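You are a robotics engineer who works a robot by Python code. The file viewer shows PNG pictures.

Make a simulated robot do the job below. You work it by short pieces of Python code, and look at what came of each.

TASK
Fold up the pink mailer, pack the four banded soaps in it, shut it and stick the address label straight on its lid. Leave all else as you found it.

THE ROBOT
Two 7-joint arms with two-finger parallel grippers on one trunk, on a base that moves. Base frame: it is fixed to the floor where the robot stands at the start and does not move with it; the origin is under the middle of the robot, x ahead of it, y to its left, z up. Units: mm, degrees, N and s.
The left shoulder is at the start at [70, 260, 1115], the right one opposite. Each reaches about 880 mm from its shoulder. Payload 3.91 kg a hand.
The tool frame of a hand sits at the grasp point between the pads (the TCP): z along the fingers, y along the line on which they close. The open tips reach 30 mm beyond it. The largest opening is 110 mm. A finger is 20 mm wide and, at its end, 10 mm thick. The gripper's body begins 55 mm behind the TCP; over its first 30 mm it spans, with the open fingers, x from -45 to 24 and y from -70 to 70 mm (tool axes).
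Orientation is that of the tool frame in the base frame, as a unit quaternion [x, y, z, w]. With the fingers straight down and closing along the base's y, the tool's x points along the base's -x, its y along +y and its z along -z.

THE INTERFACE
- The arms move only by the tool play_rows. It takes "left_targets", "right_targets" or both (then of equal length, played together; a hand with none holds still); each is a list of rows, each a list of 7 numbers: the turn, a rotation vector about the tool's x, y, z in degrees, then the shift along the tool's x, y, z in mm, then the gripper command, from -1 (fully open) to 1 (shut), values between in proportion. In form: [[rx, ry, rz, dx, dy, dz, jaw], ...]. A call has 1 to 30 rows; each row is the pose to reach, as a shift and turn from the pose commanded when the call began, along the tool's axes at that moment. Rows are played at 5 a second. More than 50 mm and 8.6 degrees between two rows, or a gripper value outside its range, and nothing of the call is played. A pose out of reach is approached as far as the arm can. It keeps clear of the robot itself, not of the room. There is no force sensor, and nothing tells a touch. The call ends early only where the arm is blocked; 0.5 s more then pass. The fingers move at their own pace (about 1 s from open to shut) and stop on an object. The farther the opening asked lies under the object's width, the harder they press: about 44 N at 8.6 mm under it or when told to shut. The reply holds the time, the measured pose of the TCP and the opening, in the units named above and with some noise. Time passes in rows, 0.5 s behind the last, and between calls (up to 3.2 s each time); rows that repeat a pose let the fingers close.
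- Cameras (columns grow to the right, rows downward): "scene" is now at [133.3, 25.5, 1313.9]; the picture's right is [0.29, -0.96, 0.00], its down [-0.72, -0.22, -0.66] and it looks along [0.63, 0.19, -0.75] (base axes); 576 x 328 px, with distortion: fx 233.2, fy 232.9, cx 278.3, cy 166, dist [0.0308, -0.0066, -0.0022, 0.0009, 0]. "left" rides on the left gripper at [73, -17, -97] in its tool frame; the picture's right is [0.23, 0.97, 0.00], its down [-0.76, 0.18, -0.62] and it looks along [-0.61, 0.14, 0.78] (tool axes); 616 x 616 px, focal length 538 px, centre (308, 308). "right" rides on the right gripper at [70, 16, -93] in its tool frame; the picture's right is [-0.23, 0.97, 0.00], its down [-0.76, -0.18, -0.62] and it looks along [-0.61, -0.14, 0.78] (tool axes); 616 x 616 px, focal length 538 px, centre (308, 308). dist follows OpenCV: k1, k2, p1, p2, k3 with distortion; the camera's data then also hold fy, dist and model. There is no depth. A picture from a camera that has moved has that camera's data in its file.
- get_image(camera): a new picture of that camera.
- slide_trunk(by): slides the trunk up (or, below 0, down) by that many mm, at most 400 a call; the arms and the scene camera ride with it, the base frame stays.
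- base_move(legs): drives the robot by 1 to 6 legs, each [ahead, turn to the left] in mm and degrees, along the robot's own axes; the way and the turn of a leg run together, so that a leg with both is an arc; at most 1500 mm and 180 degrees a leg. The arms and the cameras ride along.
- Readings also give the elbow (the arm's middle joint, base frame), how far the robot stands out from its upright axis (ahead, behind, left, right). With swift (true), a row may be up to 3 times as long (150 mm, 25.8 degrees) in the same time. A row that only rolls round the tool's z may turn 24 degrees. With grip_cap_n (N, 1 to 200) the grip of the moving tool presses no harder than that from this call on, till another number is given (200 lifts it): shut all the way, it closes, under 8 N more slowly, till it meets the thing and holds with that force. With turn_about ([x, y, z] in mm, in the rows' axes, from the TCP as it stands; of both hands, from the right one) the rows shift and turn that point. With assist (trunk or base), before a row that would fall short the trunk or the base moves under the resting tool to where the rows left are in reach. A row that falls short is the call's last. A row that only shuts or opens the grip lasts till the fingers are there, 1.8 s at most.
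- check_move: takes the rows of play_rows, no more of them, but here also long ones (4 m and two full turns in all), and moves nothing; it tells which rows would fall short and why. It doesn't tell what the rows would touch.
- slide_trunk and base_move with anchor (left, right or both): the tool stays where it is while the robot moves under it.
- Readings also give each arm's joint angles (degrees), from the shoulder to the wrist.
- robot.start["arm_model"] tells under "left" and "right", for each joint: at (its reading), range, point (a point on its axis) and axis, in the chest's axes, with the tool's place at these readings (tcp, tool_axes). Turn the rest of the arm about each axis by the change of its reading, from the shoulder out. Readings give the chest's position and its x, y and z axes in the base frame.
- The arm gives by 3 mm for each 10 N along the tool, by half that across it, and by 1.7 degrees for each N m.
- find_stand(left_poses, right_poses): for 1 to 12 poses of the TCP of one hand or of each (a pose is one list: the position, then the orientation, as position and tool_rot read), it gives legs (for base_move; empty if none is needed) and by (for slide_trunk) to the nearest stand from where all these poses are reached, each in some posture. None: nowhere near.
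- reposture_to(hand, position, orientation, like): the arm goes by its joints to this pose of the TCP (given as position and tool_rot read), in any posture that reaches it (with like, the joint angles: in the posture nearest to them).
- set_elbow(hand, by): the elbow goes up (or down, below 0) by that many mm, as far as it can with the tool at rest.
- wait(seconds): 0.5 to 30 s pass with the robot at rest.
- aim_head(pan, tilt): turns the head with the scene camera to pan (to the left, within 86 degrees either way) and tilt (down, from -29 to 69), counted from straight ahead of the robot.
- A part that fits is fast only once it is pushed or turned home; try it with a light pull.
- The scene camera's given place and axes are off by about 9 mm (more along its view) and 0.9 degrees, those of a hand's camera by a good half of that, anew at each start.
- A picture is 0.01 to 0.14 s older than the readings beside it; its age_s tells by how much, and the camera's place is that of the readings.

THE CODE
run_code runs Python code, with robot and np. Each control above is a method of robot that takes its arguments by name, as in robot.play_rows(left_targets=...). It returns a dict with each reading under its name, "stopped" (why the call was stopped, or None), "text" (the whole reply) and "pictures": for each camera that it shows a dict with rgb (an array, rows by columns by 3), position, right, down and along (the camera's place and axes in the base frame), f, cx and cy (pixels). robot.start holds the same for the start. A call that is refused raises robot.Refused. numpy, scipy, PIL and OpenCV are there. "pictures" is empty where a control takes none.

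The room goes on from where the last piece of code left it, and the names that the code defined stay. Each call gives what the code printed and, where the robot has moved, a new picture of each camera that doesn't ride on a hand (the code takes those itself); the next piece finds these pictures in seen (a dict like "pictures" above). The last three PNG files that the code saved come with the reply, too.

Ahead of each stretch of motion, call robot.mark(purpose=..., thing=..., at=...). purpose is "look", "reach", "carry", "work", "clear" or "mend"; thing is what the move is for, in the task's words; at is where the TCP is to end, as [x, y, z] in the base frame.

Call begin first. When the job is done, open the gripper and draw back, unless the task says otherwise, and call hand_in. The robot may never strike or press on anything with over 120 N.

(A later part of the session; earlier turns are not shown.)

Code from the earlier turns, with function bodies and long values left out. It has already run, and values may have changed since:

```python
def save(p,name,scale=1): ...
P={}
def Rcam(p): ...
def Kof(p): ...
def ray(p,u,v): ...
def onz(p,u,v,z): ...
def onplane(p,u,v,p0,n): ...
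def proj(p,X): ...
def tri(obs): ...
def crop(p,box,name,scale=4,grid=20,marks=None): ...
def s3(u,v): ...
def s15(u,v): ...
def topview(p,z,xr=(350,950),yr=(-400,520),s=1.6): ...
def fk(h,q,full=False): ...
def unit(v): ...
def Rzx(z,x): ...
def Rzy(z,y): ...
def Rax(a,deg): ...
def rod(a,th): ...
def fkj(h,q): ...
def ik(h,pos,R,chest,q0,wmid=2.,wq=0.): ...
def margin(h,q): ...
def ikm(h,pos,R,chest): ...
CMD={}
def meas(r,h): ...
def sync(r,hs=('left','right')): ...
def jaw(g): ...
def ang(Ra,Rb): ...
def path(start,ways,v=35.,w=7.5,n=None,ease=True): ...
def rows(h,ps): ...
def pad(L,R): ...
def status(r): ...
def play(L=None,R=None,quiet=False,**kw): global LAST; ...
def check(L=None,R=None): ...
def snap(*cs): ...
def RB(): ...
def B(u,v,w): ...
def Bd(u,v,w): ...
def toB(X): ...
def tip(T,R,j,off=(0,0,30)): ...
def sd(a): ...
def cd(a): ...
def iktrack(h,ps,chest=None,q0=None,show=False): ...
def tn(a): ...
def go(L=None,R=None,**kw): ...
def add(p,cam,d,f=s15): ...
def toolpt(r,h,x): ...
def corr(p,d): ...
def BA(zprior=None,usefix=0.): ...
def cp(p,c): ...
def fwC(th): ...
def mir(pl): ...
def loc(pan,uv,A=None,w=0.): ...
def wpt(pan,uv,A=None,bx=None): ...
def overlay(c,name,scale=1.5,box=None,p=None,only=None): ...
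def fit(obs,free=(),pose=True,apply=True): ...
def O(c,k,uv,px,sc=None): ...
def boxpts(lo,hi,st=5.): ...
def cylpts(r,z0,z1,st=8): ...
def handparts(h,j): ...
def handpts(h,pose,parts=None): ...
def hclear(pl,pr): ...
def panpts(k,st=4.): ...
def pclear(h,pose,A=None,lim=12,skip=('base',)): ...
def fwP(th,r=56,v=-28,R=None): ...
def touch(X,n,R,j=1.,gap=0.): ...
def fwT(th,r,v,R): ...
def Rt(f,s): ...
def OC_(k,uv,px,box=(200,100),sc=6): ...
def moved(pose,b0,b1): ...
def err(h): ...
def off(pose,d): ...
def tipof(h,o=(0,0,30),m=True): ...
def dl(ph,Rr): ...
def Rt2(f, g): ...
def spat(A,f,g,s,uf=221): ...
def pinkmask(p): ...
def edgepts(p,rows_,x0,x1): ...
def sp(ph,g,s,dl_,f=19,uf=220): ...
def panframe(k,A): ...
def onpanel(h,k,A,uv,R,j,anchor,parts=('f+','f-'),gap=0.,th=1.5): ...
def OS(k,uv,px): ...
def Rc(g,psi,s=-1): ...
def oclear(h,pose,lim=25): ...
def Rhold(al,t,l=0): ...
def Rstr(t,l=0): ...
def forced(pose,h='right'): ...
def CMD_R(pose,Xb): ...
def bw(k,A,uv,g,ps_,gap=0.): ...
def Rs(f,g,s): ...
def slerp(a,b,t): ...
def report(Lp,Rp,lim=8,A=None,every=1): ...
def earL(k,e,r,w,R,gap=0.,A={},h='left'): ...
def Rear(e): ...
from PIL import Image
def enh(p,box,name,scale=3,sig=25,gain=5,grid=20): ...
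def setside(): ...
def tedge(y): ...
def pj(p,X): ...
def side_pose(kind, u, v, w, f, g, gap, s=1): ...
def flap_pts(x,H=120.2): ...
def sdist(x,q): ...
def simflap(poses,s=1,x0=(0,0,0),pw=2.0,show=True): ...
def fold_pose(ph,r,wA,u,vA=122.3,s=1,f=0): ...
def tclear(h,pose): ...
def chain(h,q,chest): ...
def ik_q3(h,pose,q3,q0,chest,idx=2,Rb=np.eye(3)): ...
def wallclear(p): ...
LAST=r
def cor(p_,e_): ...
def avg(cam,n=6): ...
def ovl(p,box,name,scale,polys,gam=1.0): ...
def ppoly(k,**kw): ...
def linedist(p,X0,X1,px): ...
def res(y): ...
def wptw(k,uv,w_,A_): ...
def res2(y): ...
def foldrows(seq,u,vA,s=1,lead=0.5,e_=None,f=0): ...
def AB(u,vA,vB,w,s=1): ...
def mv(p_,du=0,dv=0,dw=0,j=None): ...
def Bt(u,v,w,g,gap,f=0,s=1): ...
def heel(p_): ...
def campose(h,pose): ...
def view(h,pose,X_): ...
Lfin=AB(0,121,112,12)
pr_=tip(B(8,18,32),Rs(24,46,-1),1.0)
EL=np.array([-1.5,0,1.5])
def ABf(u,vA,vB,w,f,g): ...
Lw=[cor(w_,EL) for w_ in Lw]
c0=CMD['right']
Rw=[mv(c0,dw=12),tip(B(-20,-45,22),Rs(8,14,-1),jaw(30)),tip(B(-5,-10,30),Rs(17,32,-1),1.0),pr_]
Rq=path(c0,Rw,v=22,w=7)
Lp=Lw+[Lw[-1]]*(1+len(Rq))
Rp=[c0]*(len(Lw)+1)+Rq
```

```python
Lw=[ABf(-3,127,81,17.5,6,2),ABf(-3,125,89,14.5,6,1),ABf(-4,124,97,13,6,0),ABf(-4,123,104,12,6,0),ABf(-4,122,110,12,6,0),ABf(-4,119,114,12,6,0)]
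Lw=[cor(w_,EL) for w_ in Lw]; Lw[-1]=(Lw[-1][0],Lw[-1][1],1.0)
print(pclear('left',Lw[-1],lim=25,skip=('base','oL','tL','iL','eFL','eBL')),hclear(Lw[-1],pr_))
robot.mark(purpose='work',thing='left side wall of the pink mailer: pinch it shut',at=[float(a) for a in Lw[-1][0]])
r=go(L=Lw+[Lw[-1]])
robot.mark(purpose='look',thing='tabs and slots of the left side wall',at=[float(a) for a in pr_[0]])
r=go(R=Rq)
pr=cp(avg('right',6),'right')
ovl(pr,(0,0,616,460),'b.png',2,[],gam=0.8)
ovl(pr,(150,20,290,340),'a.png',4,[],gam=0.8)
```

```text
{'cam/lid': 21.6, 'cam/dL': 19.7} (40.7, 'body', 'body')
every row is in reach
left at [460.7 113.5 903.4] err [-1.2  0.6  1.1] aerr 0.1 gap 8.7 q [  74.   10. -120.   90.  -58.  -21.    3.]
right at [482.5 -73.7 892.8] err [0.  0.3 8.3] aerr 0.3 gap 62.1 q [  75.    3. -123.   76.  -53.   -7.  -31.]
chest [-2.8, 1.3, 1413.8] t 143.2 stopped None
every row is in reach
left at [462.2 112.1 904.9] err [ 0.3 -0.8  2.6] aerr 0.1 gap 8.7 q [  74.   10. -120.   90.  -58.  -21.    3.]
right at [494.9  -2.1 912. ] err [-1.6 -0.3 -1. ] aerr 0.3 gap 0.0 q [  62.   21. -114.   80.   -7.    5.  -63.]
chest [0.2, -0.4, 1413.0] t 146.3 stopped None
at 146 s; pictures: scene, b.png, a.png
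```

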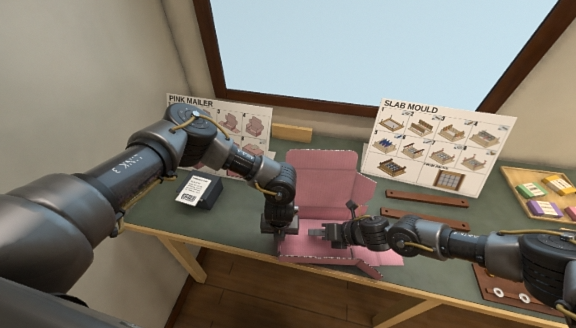

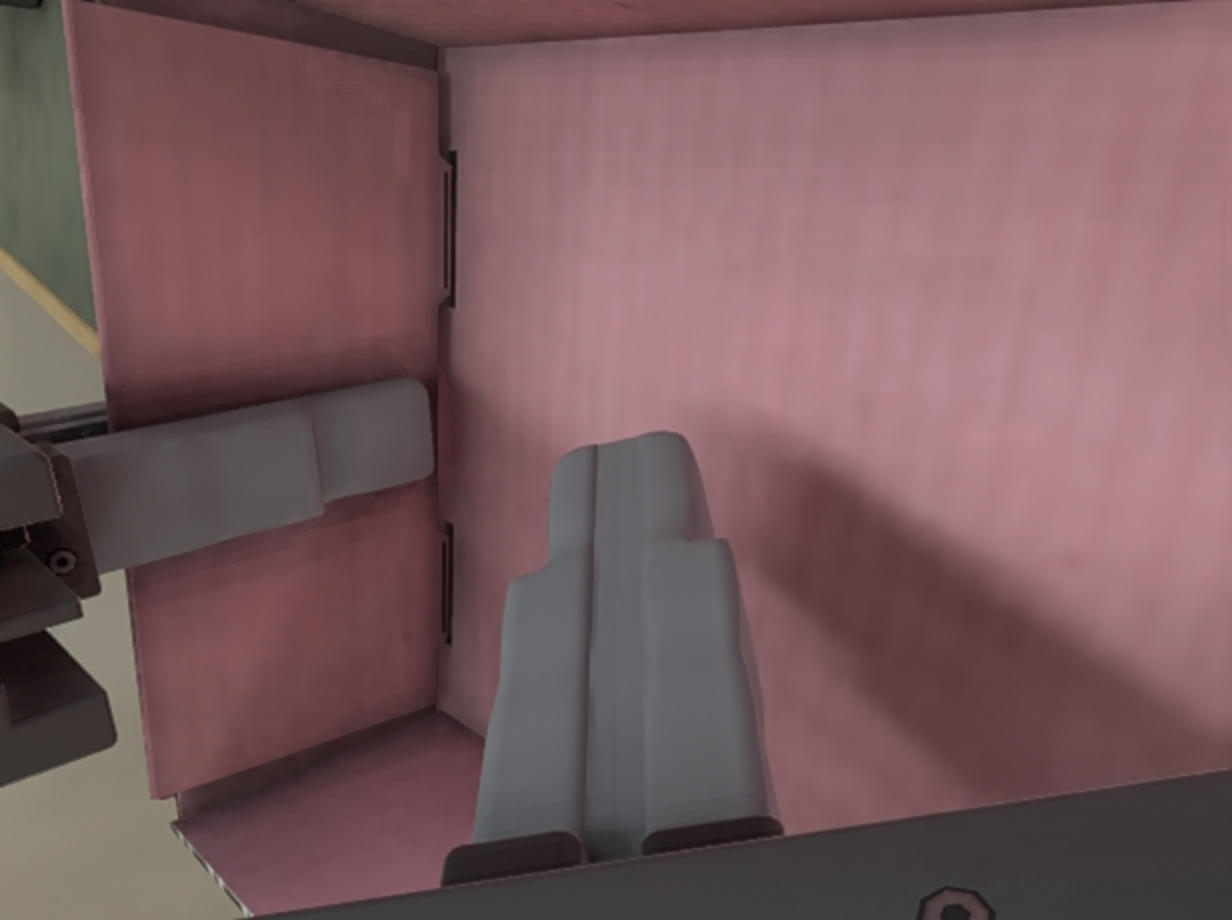

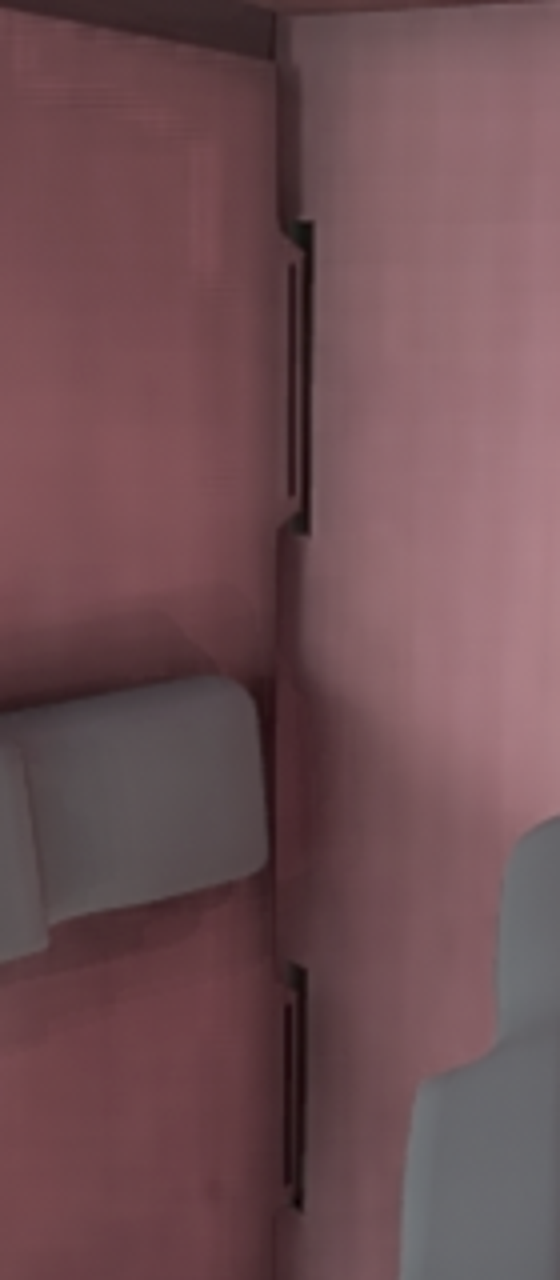

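```python
gp=LAST['left_finger_gap']; print(tipof('left',(0,gp/2,30)),tipof('left',(0,-gp/2,30)))
def onv(p,px,v): return toB(onplane(p,px[0],px[1],B(0,v,0),Bd(0,1,0)))
for nm,px in [('slot in back',(228.3,75)),('slot in back',(227.5,153)),('slot in front',(226.5,262)),('slot in front',(225.5,322)),('back foot',(260,21.5)),('back foot',(560,2)),('front foot',(220,356)),('front foot',(242,369))]: print(nm,toB(onz(pr,px[0],px[1],862)))
for nm,px in [('top',(36,5)),('top',(53,190)),('top',(79,398)),('bottom',(219,36)),('bottom',(219,170)),('bottom',(218.5,350)),('tab',(225.7,110)),('tab',(224,290))]: print(nm,onv(pr,px,111.5))
for nm,px in [('front top corner',(86,413)),('ear top',(89,399))]: print(nm,onv(pr,px,116.5))
ovl(pr,(50,330,250,460),'a.png',7,[],gam=0.7)
ovl(pr,(0,0,260,110),'b.png',5,[],gam=0.7)
ovl(pr,(205,60,245,170),'c.png',10,[],gam=0.7)
```

```text
[ -2.5 111.   13.1] [ -2.5 119.7  13.1]
slot in back [ 52.4 110.8   0. ]
slot in back [ 21.2 110.5   0. ]
slot in front [-28.1 109.8   0. ]
slot in front [-58.9 109.8   0. ]
back foot [71.5 90.6  0. ]
back foot [ 72.4 -23.4   0. ]
front foot [-79.4 114.2   0. ]
front foot [-78.3  95.2   0. ]
top [ 67.7 111.5  72.7]
top [  9.6 111.5  73.5]
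top [-76.9 111.5  71.8]
bottom [ 66.4 111.5   4.2]
bottom [ 14.  111.5   3.6]
bottom [-74.1 111.5   2.8]
tab [ 38.7 111.5   0.5]
tab [-42.7 111.5   0. ]
front top corner [-88.5 116.5  67.8]
ear top [-82.1 116.5  66. ]
at 146 s; pictures: a.png, b.png, c.png
```

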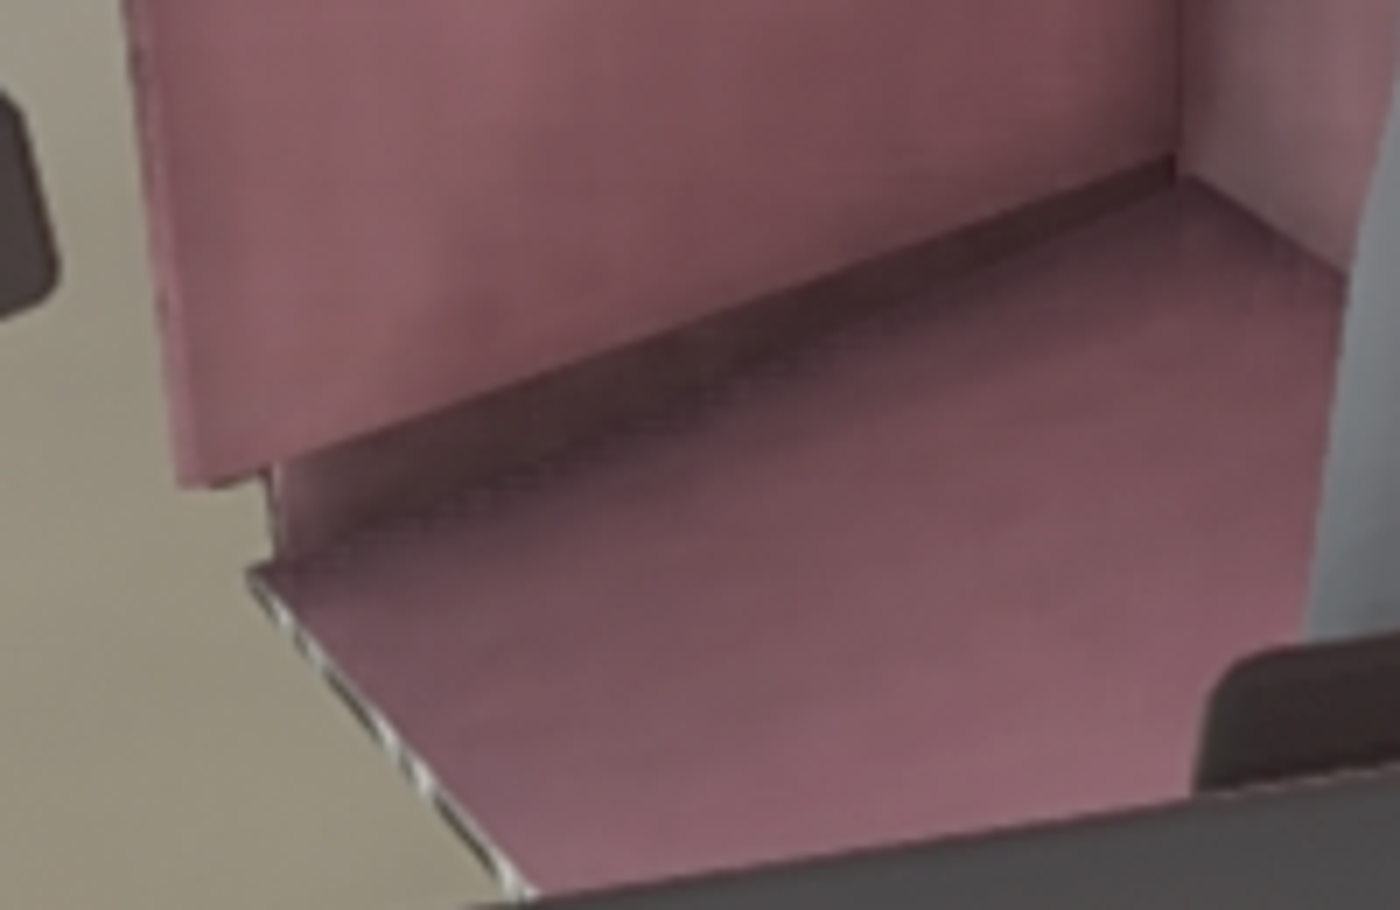

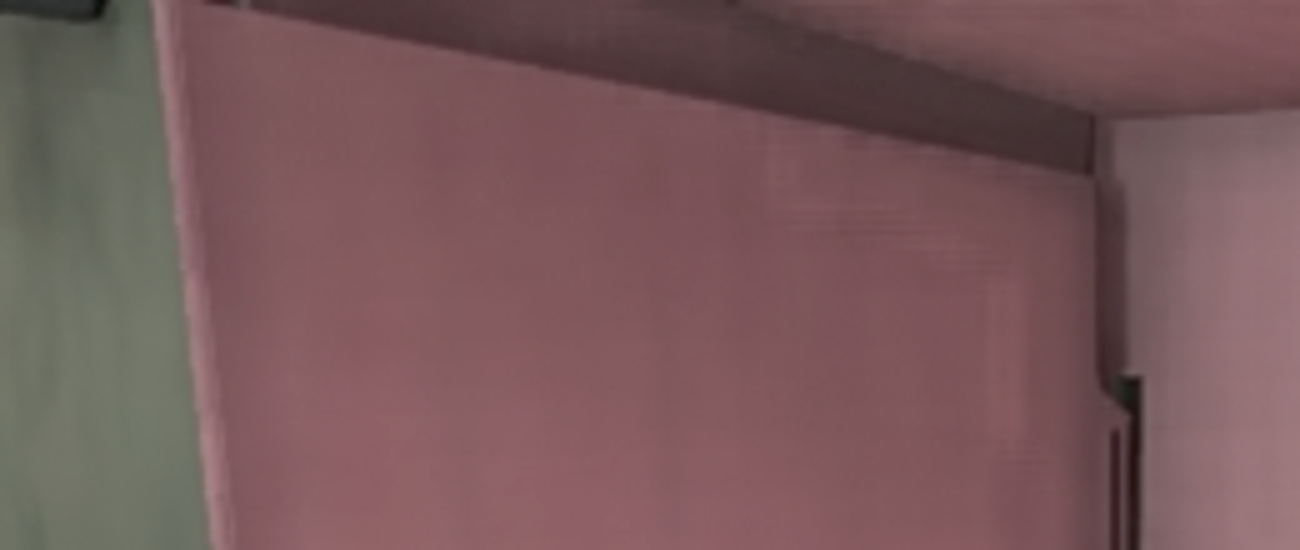

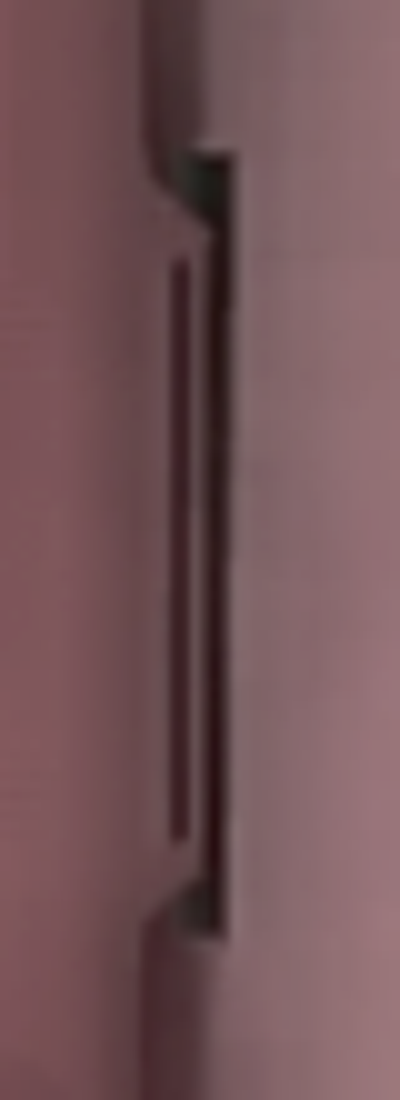

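```python
def floor_press(u,v,R_,d,j=1.0):
    g_=(1-j)*55/2+10
    cs=[np.array([x,y,30.]) for x in(-9,9) for y in(-g_+1,g_-1)]
    o_=min(cs,key=lambda c_:(R_@c_)[2]); return tip(B(u,v,-d),R_,j,off=o_)
hR=floor_press(2,-2,Rs(20,33,-1),6)
hR0=floor_press(2,-2,Rs(20,33,-1),0)
print(pclear('right',hR0,lim=22,skip=()),[view('right',hR0,B(u,112,w)).tolist() for u,w in[(-55,0),(-25,0),(25,0),(55,0),(0,70)]])
G=12
hp_=[Bt(21,116.5,21,G,27,27),Bt(21,113,13,G,27,27)]
for w_ in hp_: print(heel(w_),hclear(w_,hR0),pclear('left',w_,lim=22,skip=('base','oL','tL','iL','eFL','eBL')))
```

```text
{'f+/base': 0.9, 'f-/base': 4.8, 'body/front': 21.8} [[121.0, 347.0, 228.0], [109.0, 280.0, 217.0], [85.0, 152.0, 198.0], [69.0, 63.0, 187.0], [-114.0, 267.0, 155.0]]
[-58.1 112.   77.2] (19.5, 'body', 'body') {}
[-58.1 108.5  69.2] (16.9, 'body', 'body') {}
at 146 s; pictures: none, as the robot has not moved
```

```python
hR=floor_press(2,-8,Rs(20,36,-1),6); hR0=floor_press(2,-8,Rs(20,36,-1),-3)
print(pclear('right',hR0,lim=22,skip=()),hclear(hp_[1],hR0),[view('right',hR0,B(u,112,w)).tolist() for u,w in[(-55,0),(55,0)]])
Rq=path(CMD['right'],[hR0],v=20,w=5)+[floor_press(2,-8,Rs(20,36,-1),2),hR]
robot.mark(purpose='work',thing='pink mailer: hold its floor down',at=[float(a) for a in hR[0]])
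r=go(R=Rq)
EL=np.array([-1.5,0,1.5])
ways=[Bt(-3,108,13,0,17,6),Bt(2,106,16,4,23,11),Bt(11,106,20,8,27,19),Bt(20,107,22,G,27,26),Bt(21,112,22,G,27,27),Bt(21,116.5,22,G,27,27)]
Lp=path(CMD['left'],[cor(w_,EL) for w_ in ways[:4]],v=14,w=6)+[cor(w_,EL) for w_ in ways[4:]]
Lp=[(p_[0],p_[1],jaw(g_)) for p_,g_ in zip(Lp,[16,20,23.5]+[27]*20)]
print([np.round(heel(p_)) for p_ in Lp])
robot.mark(purpose='work',thing='left inner wall of the pink mailer: press it out against the ears',at=[float(a) for a in Lp[-1][0]])
r=go(L=Lp)
gp=r['left_finger_gap']; print(tipof('left',(0,gp/2,30)),'heel',tipof('left',(-45,0,-55)))
pr=cp(avg('right',6),'right'); PR0=pr
ovl(pr,(0,0,616,460),'b.png',2,[],gam=0.8)
ovl(pr,(70,40,190,380),'a.png',4,[],gam=0.7)
```

```text
{'f+/base': 2.7, 'f-/base': 8.0, 'body/base': 21.6, 'body/table': 21.6, 'cam/dR': 17.9} (28.7, 'body', 'body') [[128.0, 332.0, 238.0], [82.0, 57.0, 195.0]]
every row is in reach
left at [462.2 112.2 904.9] err [ 0.3 -0.7  2.6] aerr 0.1 gap 8.7 q [  74.   10. -120.   90.  -58.  -21.    3.]
right at [499.6 -15.7 891.6] err [-1.4  0.3  4.7] aerr 0.5 gap 0.0 q [  64.   19. -117.   79.  -13.   -2.  -57.]
chest [-0.3, -1.5, 1414.1] t 147.8 stopped None
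[array([-55., 115.,  91.]), array([-57., 111.,  90.]), array([-58., 109.,  88.]), array([-58., 106.,  84.]), array([-57., 103.,  80.]), array([-57., 102.,  78.]), array([-57., 107.,  77.]), array([-57., 112.,  77.])]
every row is in reach
left at [473.7 120.6 909.8] err [ 0.4 -2.4 -1.3] aerr 0.4 gap 27.4 q [  73.   -2. -126.   87.  -76.  -37.   27.]
right at [499.4 -15.2 892.2] err [-1.6  0.8  5.3] aerr 0.7 gap 0.0 q [  64.   19. -116.   79.  -13.   -2.  -57.]
chest [-1.9, -1.4, 1413.1] t 149.9 stopped None
[ 22.2 113.3  19.2] heel [-56.9 109.7  75.4]
at 150 s; pictures: scene, b.png, a.png
```

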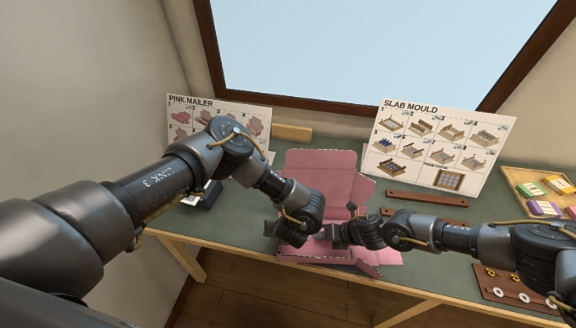

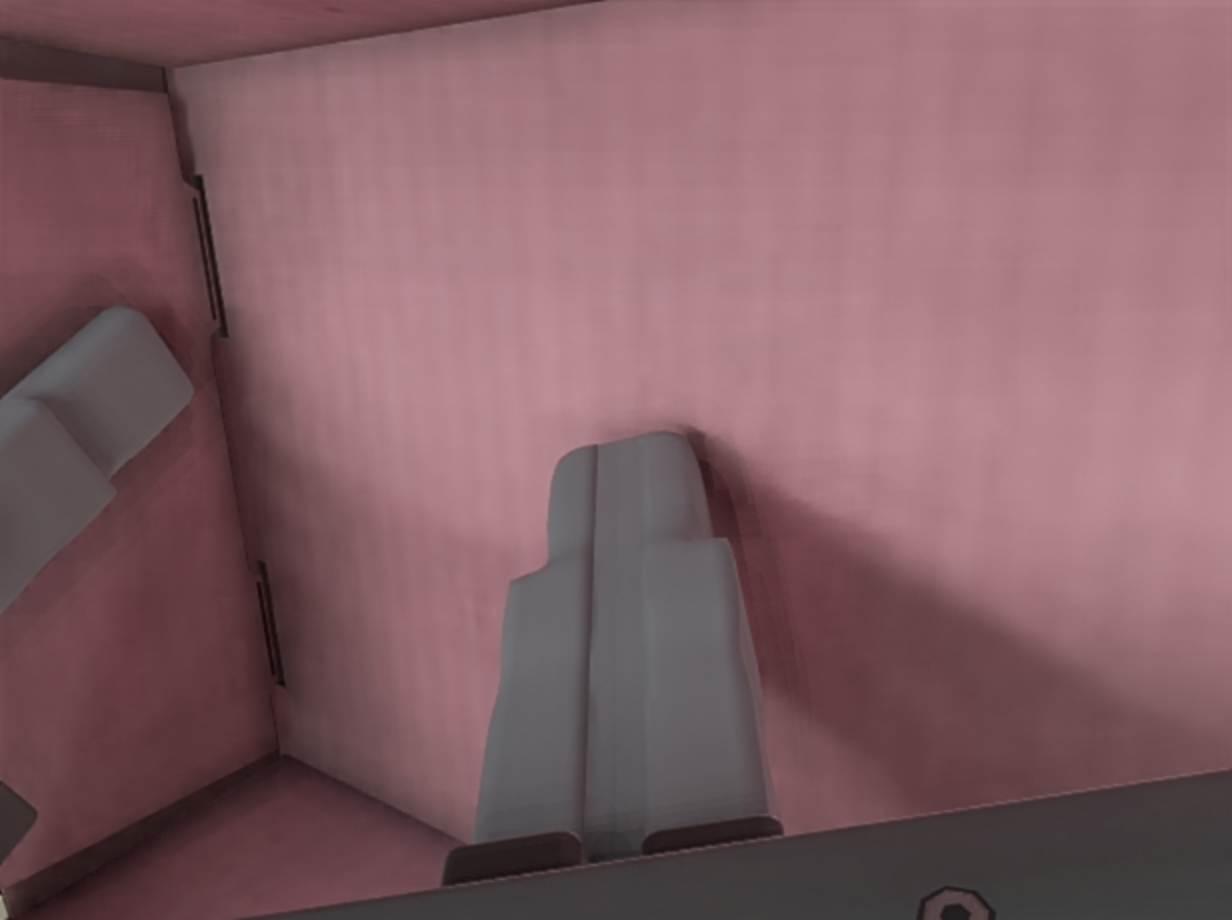

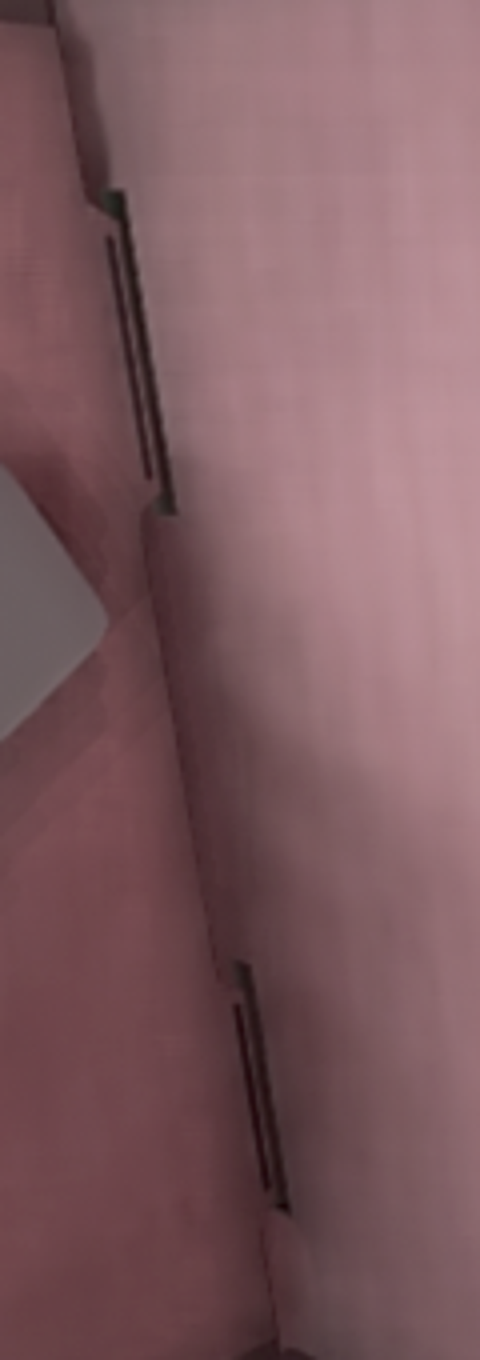

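```python
c0=CMD['left']
Lp=[mv(c0,dw=-4),mv(c0,dw=-8),mv(c0,dw=-12),mv(c0,dw=-15),mv(c0,dw=-15)]
robot.mark(purpose='work',thing='left side wall of the pink mailer: press its top down',at=[float(a) for a in Lp[-1][0]])
r=go(L=Lp)
gp=r['left_finger_gap']; print(tipof('left',(0,gp/2,30)),'heel',tipof('left',(-45,0,-55)))
pr=cp(avg('right',6),'right'); PR1=pr
ovl(pr,(0,0,616,460),'b.png',2,[],gam=0.8)
def side2(ps_,box,name,scale,gam=0.7):
    x0,y0,x1,y1=box
    ims=[np.array(Image.fromarray(np.clip(255*(p['rgb'][y0:y1,x0:x1]/255.)**gam,0,255).astype(np.uint8)).resize(((x1-x0)*scale,(y1-y0)*scale),Image.BICUBIC)) for p in ps_]
    Image.fromarray(np.hstack(ims)).save(name)
side2([PR0,PR1],(80,70,130,180),'a.png',10)
```

```text
every row is in reach
left at [473.1 119.9 902. ] err [-0.2 -3.1  5.9] aerr 1.0 gap 27.3 q [  73.   -2. -127.   86.  -73.  -36.   25.]
right at [499.3 -14.9 892.4] err [-1.7  1.1  5.5] aerr 0.8 gap 0.0 q [  64.   18. -116.   79.  -13.   -2.  -57.]
chest [-2.6, 0.4, 1415.0] t 151.0 stopped None
[ 21.2 112.6  11.3] heel [-57.4 109.4  68.3]
at 151 s; pictures: scene, b.png, a.png
```

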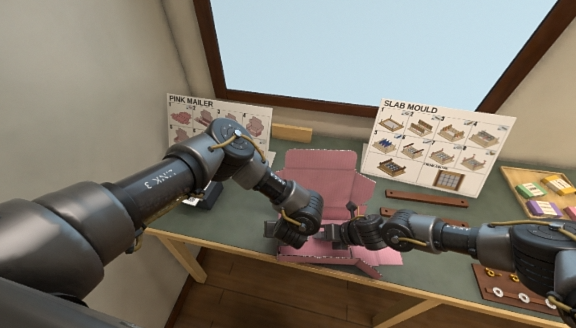

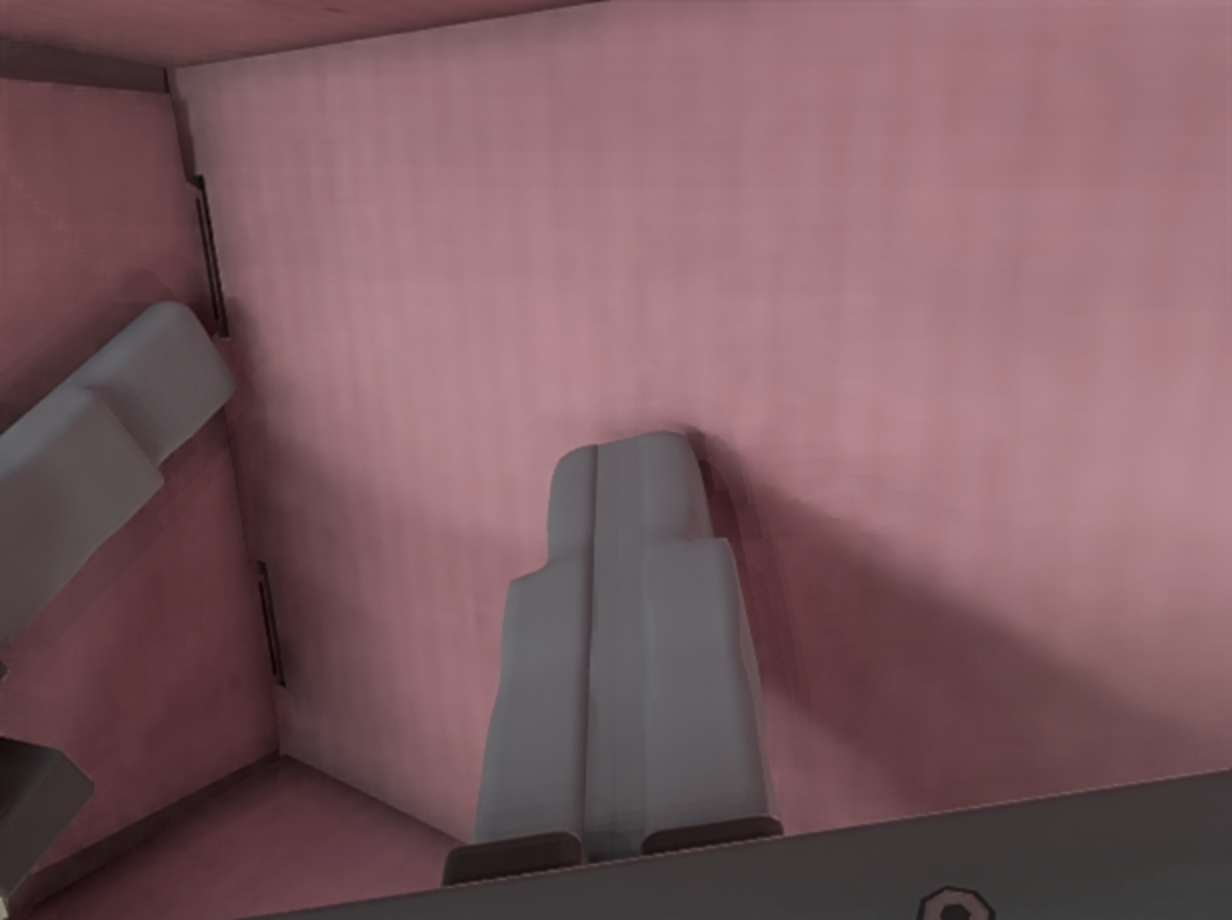

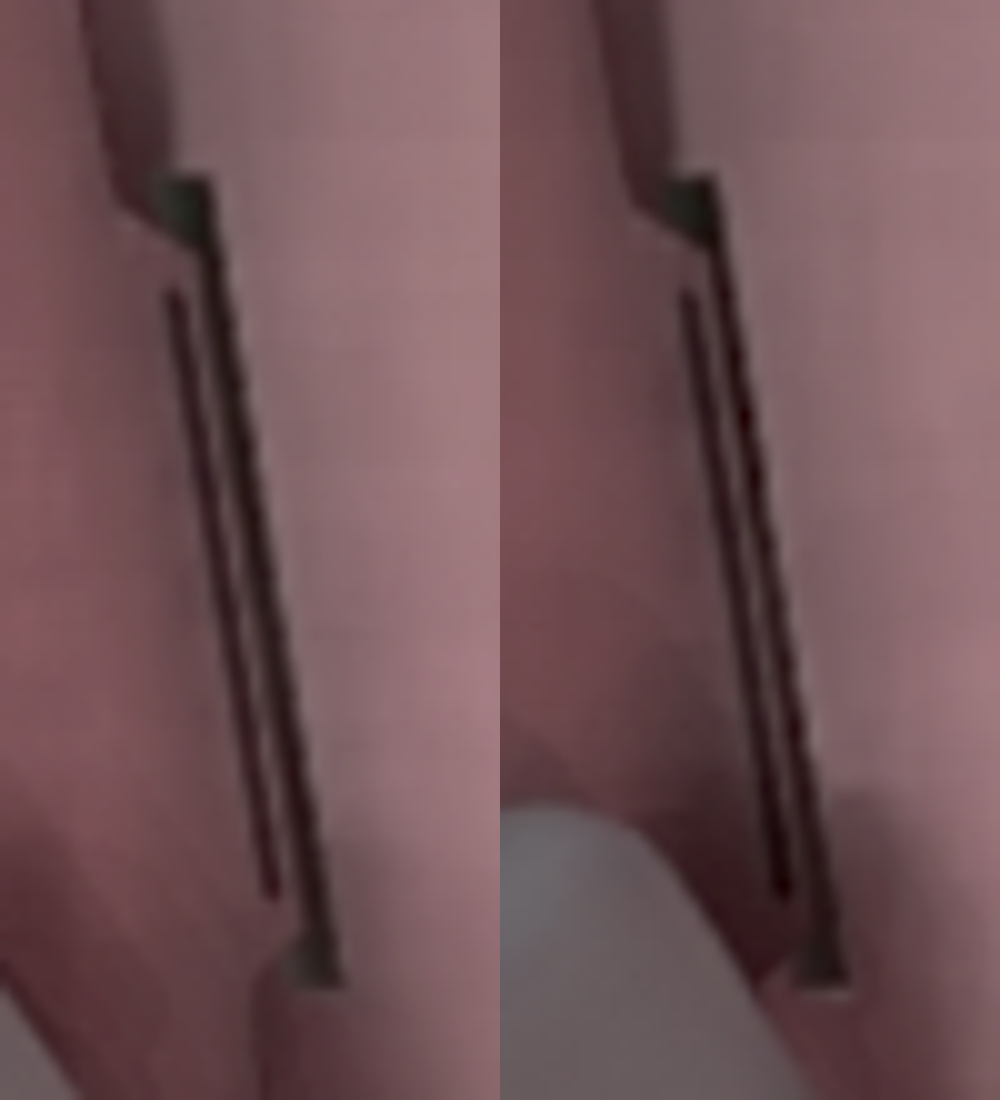

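```python
Lp=[cor(Bt(21,116.5,5.5,G,27,29),EL),cor(Bt(21,117,3,G,27,31),EL),cor(Bt(21,117,3,G,27,31),EL)]
print([np.round(heel(p_)) for p_ in [CMD['left']]+Lp],hclear(Lp[-1],hR0))
robot.mark(purpose='work',thing='left side wall of the pink mailer: press its top down',at=[float(a) for a in Lp[-1][0]])
r=go(L=Lp)
gp=r['left_finger_gap']; print(tipof('left',(0,gp/2,30)),'heel',tipof('left',(-45,0,-55)))
pr=cp(avg('right',6),'right'); PR2=pr
ovl(pr,(0,0,616,460),'b.png',2,[],gam=0.8)
side2([PR0,PR1,PR2],(80,70,130,180),'a.png',9)
side2([PR0,PR1,PR2],(110,270,160,380),'c.png',9)
```

```text
[array([-57., 112.,  62.]), array([-59., 112.,  57.]), array([-60., 112.,  52.]), array([-60., 112.,  52.])] (29.4, 'body', 'body')
every row is in reach
left at [474.7 120.1 901.6] err [ 3.4 -2.9 10.5] aerr 2.9 gap 26.8 q [  72.   -3. -128.   86.  -74.  -38.   26.]
right at [499.3 -14.9 892.2] err [-1.7  1.1  5.3] aerr 0.7 gap 0.0 q [  64.   18. -116.   79.  -13.   -2.  -57.]
chest [-2.2, 0.7, 1414.9] t 152.1 stopped None
[ 23.6 112.6  11.4] heel [-56.6 109.3  65.9]
at 153 s; pictures: scene, b.png, a.png, c.png
```

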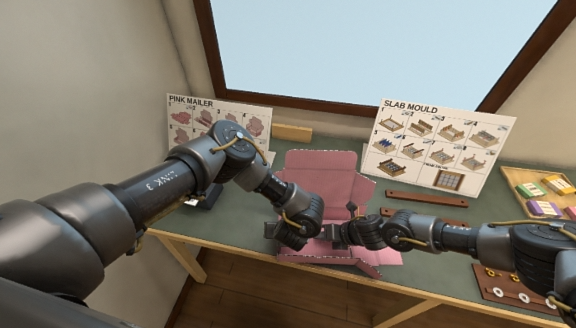

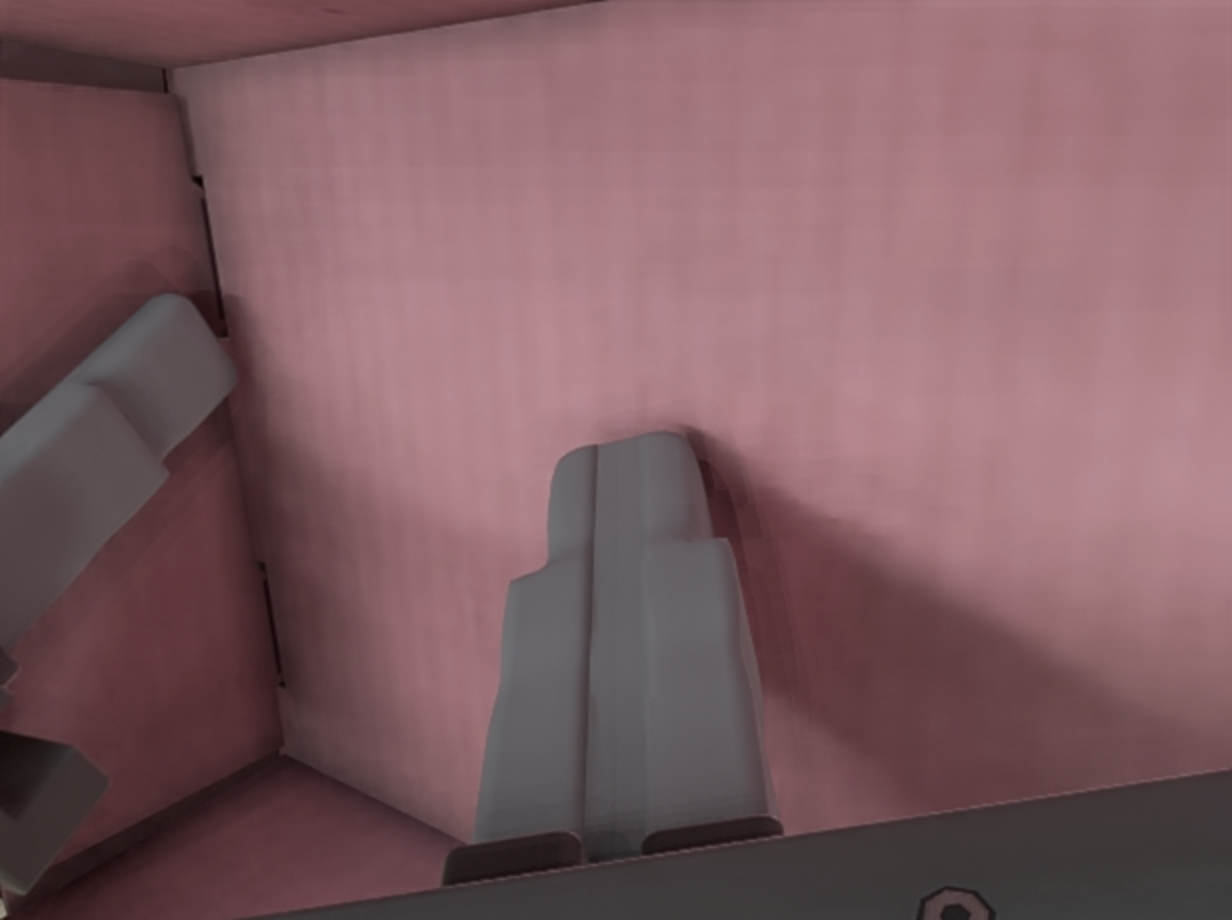

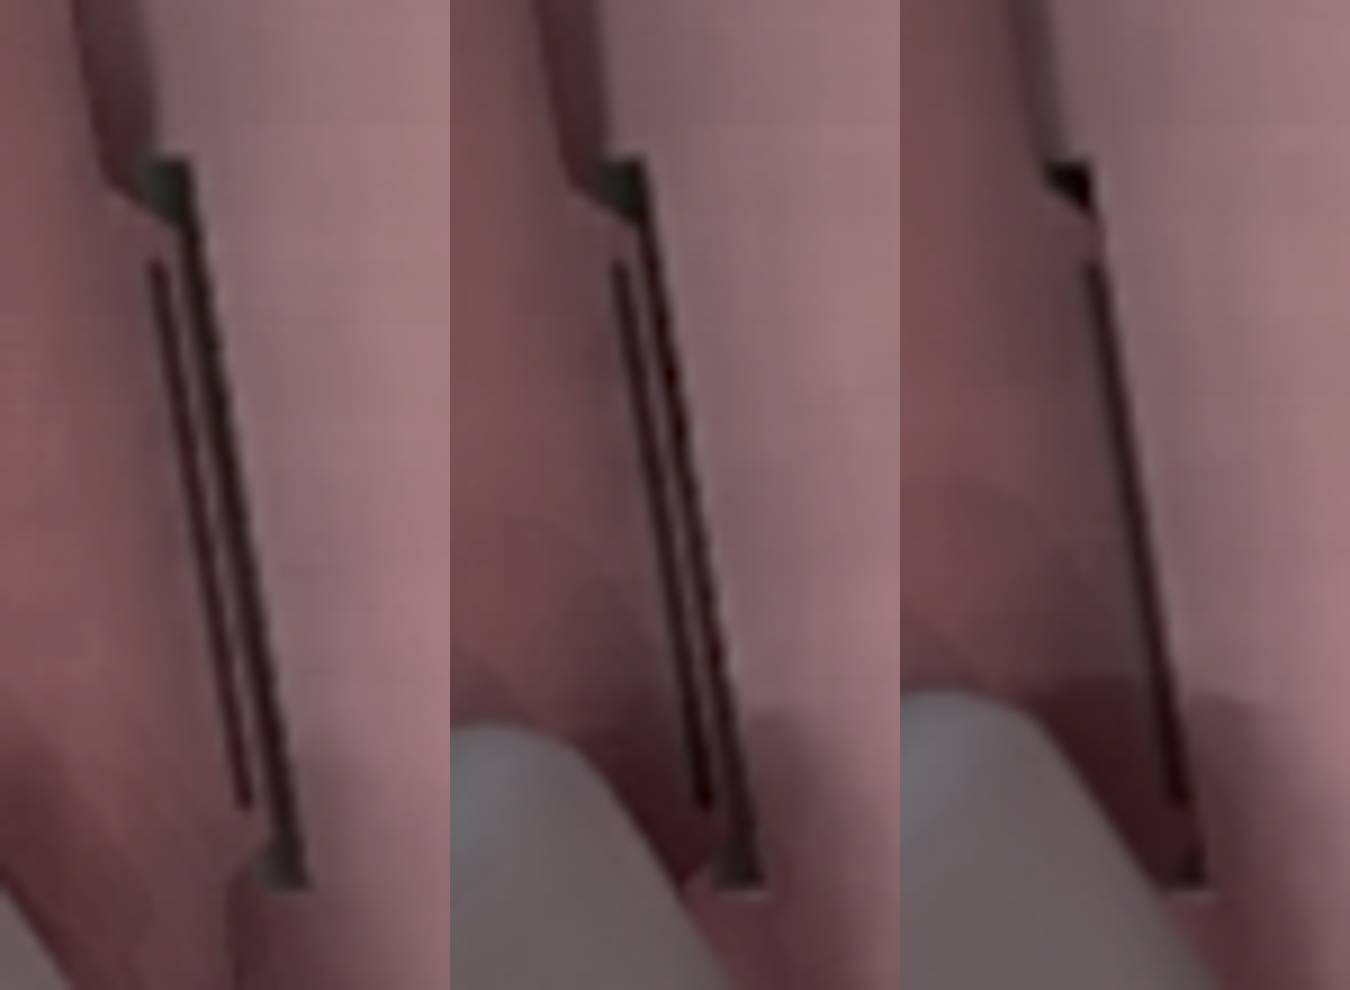

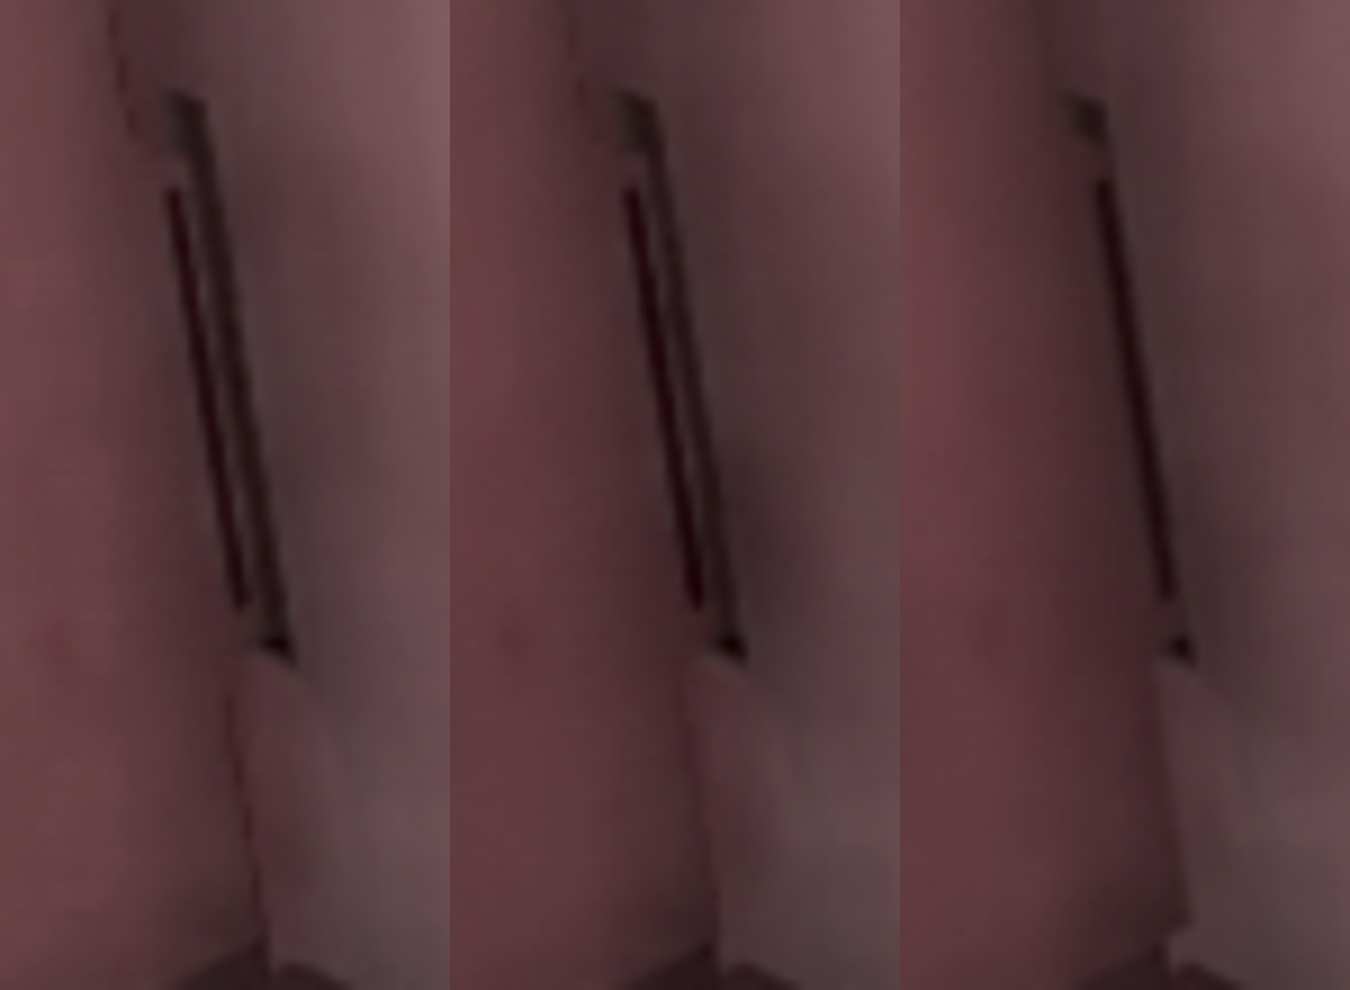

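```python
Lp=[cor(Bt(22,117.5,1.5,G,27,32),EL),cor(Bt(23,117.5,0,G,27,33),EL),cor(Bt(23,117.5,0,G,27,33),EL)]
robot.mark(purpose='work',thing='left side wall of the pink mailer: press its top down',at=[float(a) for a in Lp[-1][0]])
r=go(L=Lp)
gp=r['left_finger_gap']; print(tipof('left',(0,gp/2,30)),'heel',tipof('left',(-45,0,-55)))
pr=cp(avg('right',6),'right'); PR3=pr
side2([PR1,PR2,PR3],(80,40,130,180),'a.png',8)
side2([PR1,PR2,PR3],(110,270,160,390),'c.png',8)
```

```text
every row is in reach
left at [474.2 120.9 901.1] err [ 2.  -2.8 13.6] aerr 4.1 gap 26.8 q [  72.   -3. -128.   85.  -74.  -38.   27.]
right at [499.3 -14.9 892.4] err [-1.7  1.1  5.5] aerr 0.8 gap 0.0 q [  64.   18. -116.   79.  -13.   -2.  -57.]
chest [-2.5, 0.5, 1415.0] t 153.6 stopped None
[ 23.7 113.7  11.1] heel [-57.3 110.   64.5]
at 154 s; pictures: scene, a.png, c.png
```

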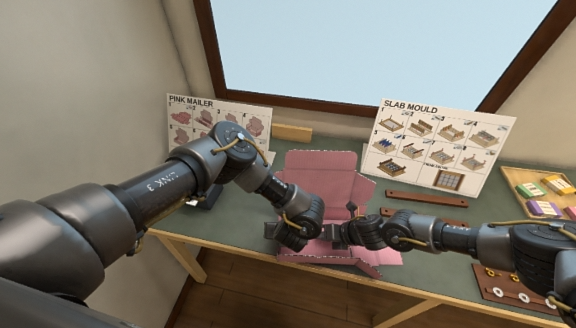

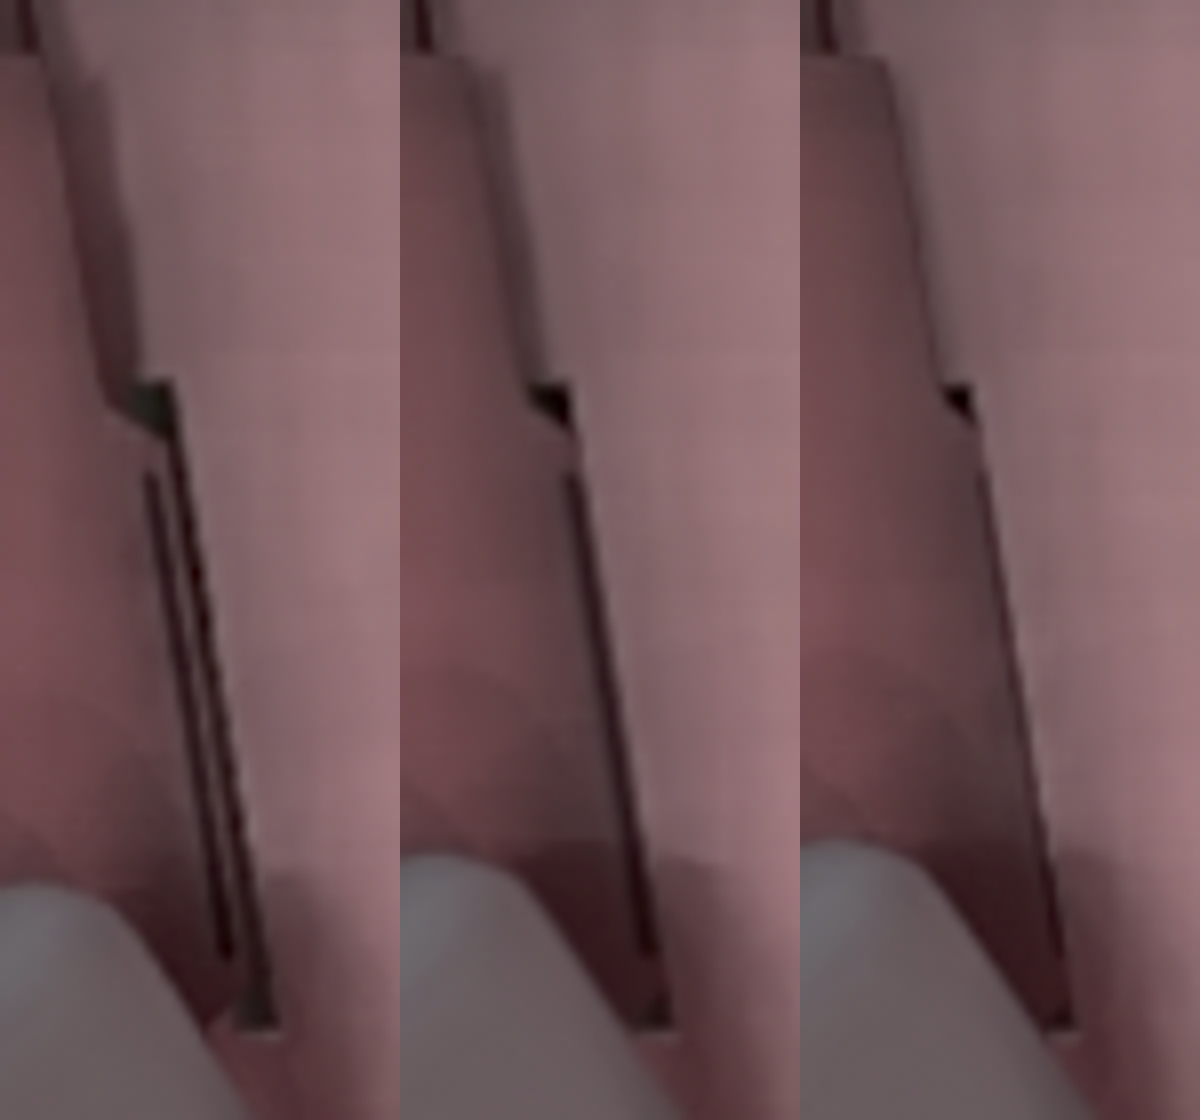

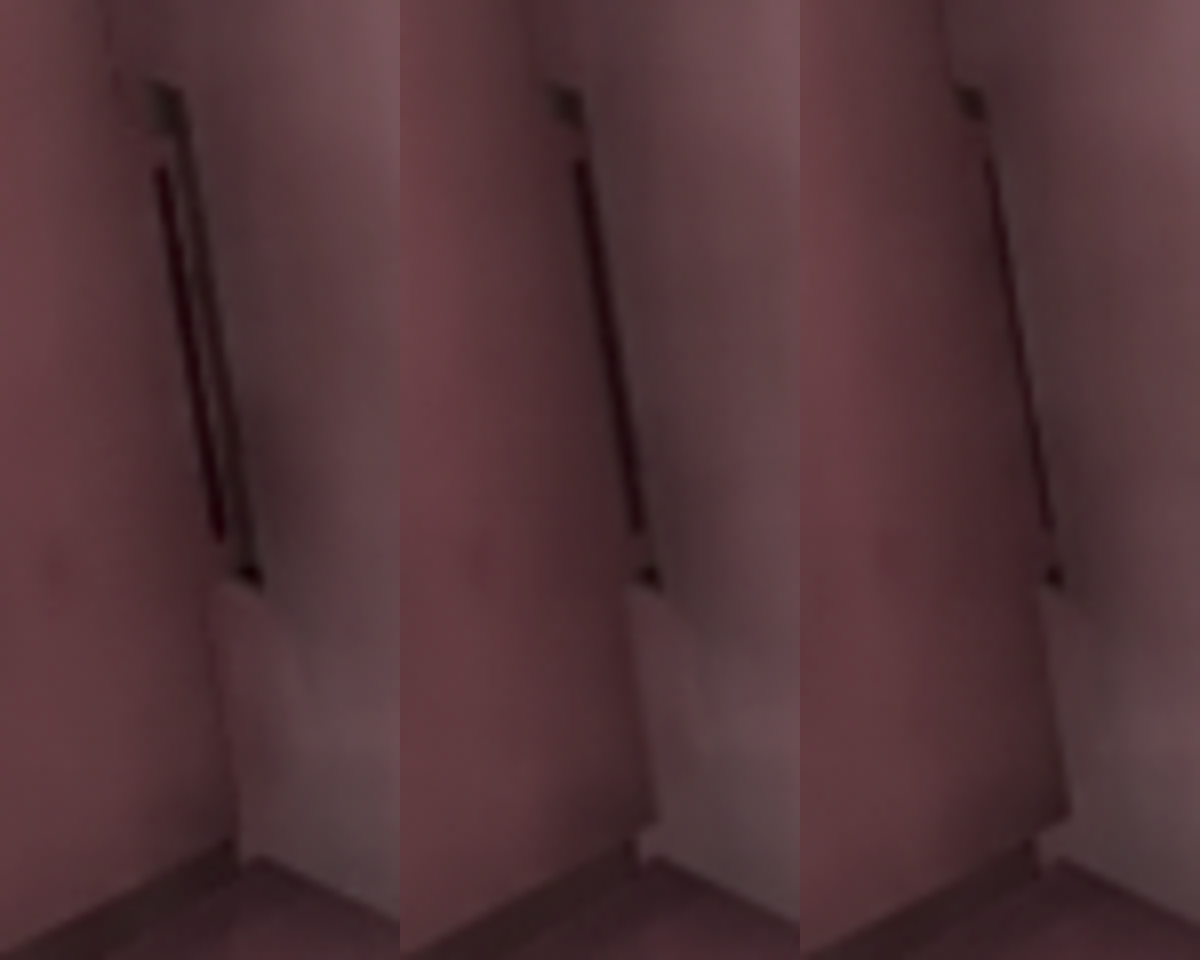

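```python
c0=CMD['left']
w1=mv(c0,dv=-2,j=jaw(35)); 
cen=lambda u,v,w,f,g,gap: tip(B(u,v,w),Rs(f,g,-1),jaw(gap))
print(toB(c0[0]+c0[1]@np.array([0,0,30])))
w2=cor(cen(22,126,7,32,G,41),EL); w3=cor(cen(22,125,13,30,G,45),EL); w4=cor(cen(21,124,20,28,G-1,45),EL); w5=cor(cen(20,123,26,26,G-3,45),EL)
Lp=[w1,w2,w3,w4,w5]
print([np.round(heel(p_)) for p_ in Lp])
robot.mark(purpose='work',thing='left side wall of the pink mailer: check that the tabs hold',at=[float(a) for a in Lp[-1][0]])
r=go(L=Lp)
gp=r['left_finger_gap']; print(tipof('left',(0,gp/2,30)),'heel',tipof('left',(-45,0,-55)))
pr=cp(avg('right',6),'right'); PR4=pr
ovl(pr,(0,0,616,460),'b.png',2,[],gam=0.8)
side2([PR0,PR3,PR4],(80,40,130,180),'a.png',8)
```

```text
[ 22.9 130.3   0.9]
[array([-60., 111.,  46.]), array([-59., 108.,  52.]), array([-57., 107.,  61.]), array([-56., 107.,  71.]), array([-56., 109.,  80.])]
every row is in reach
left at [474.3 121.2 913.7] err [-0.9  3.1  0.6] aerr 0.3 gap 45.0 q [  74.   -0. -126.   90.  -73.  -37.   24.]
right at [499.3 -14.9 892.4] err [-1.7  1.1  5.5] aerr 0.7 gap 0.0 q [  64.   19. -116.   79.  -13.   -2.  -57.]
chest [-0.7, 0.5, 1412.9] t 155.8 stopped None
[ 22.8 103.6  21.8] heel [-55.9 112.8  80.9]
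at 156 s; pictures: scene, b.png, a.png
```

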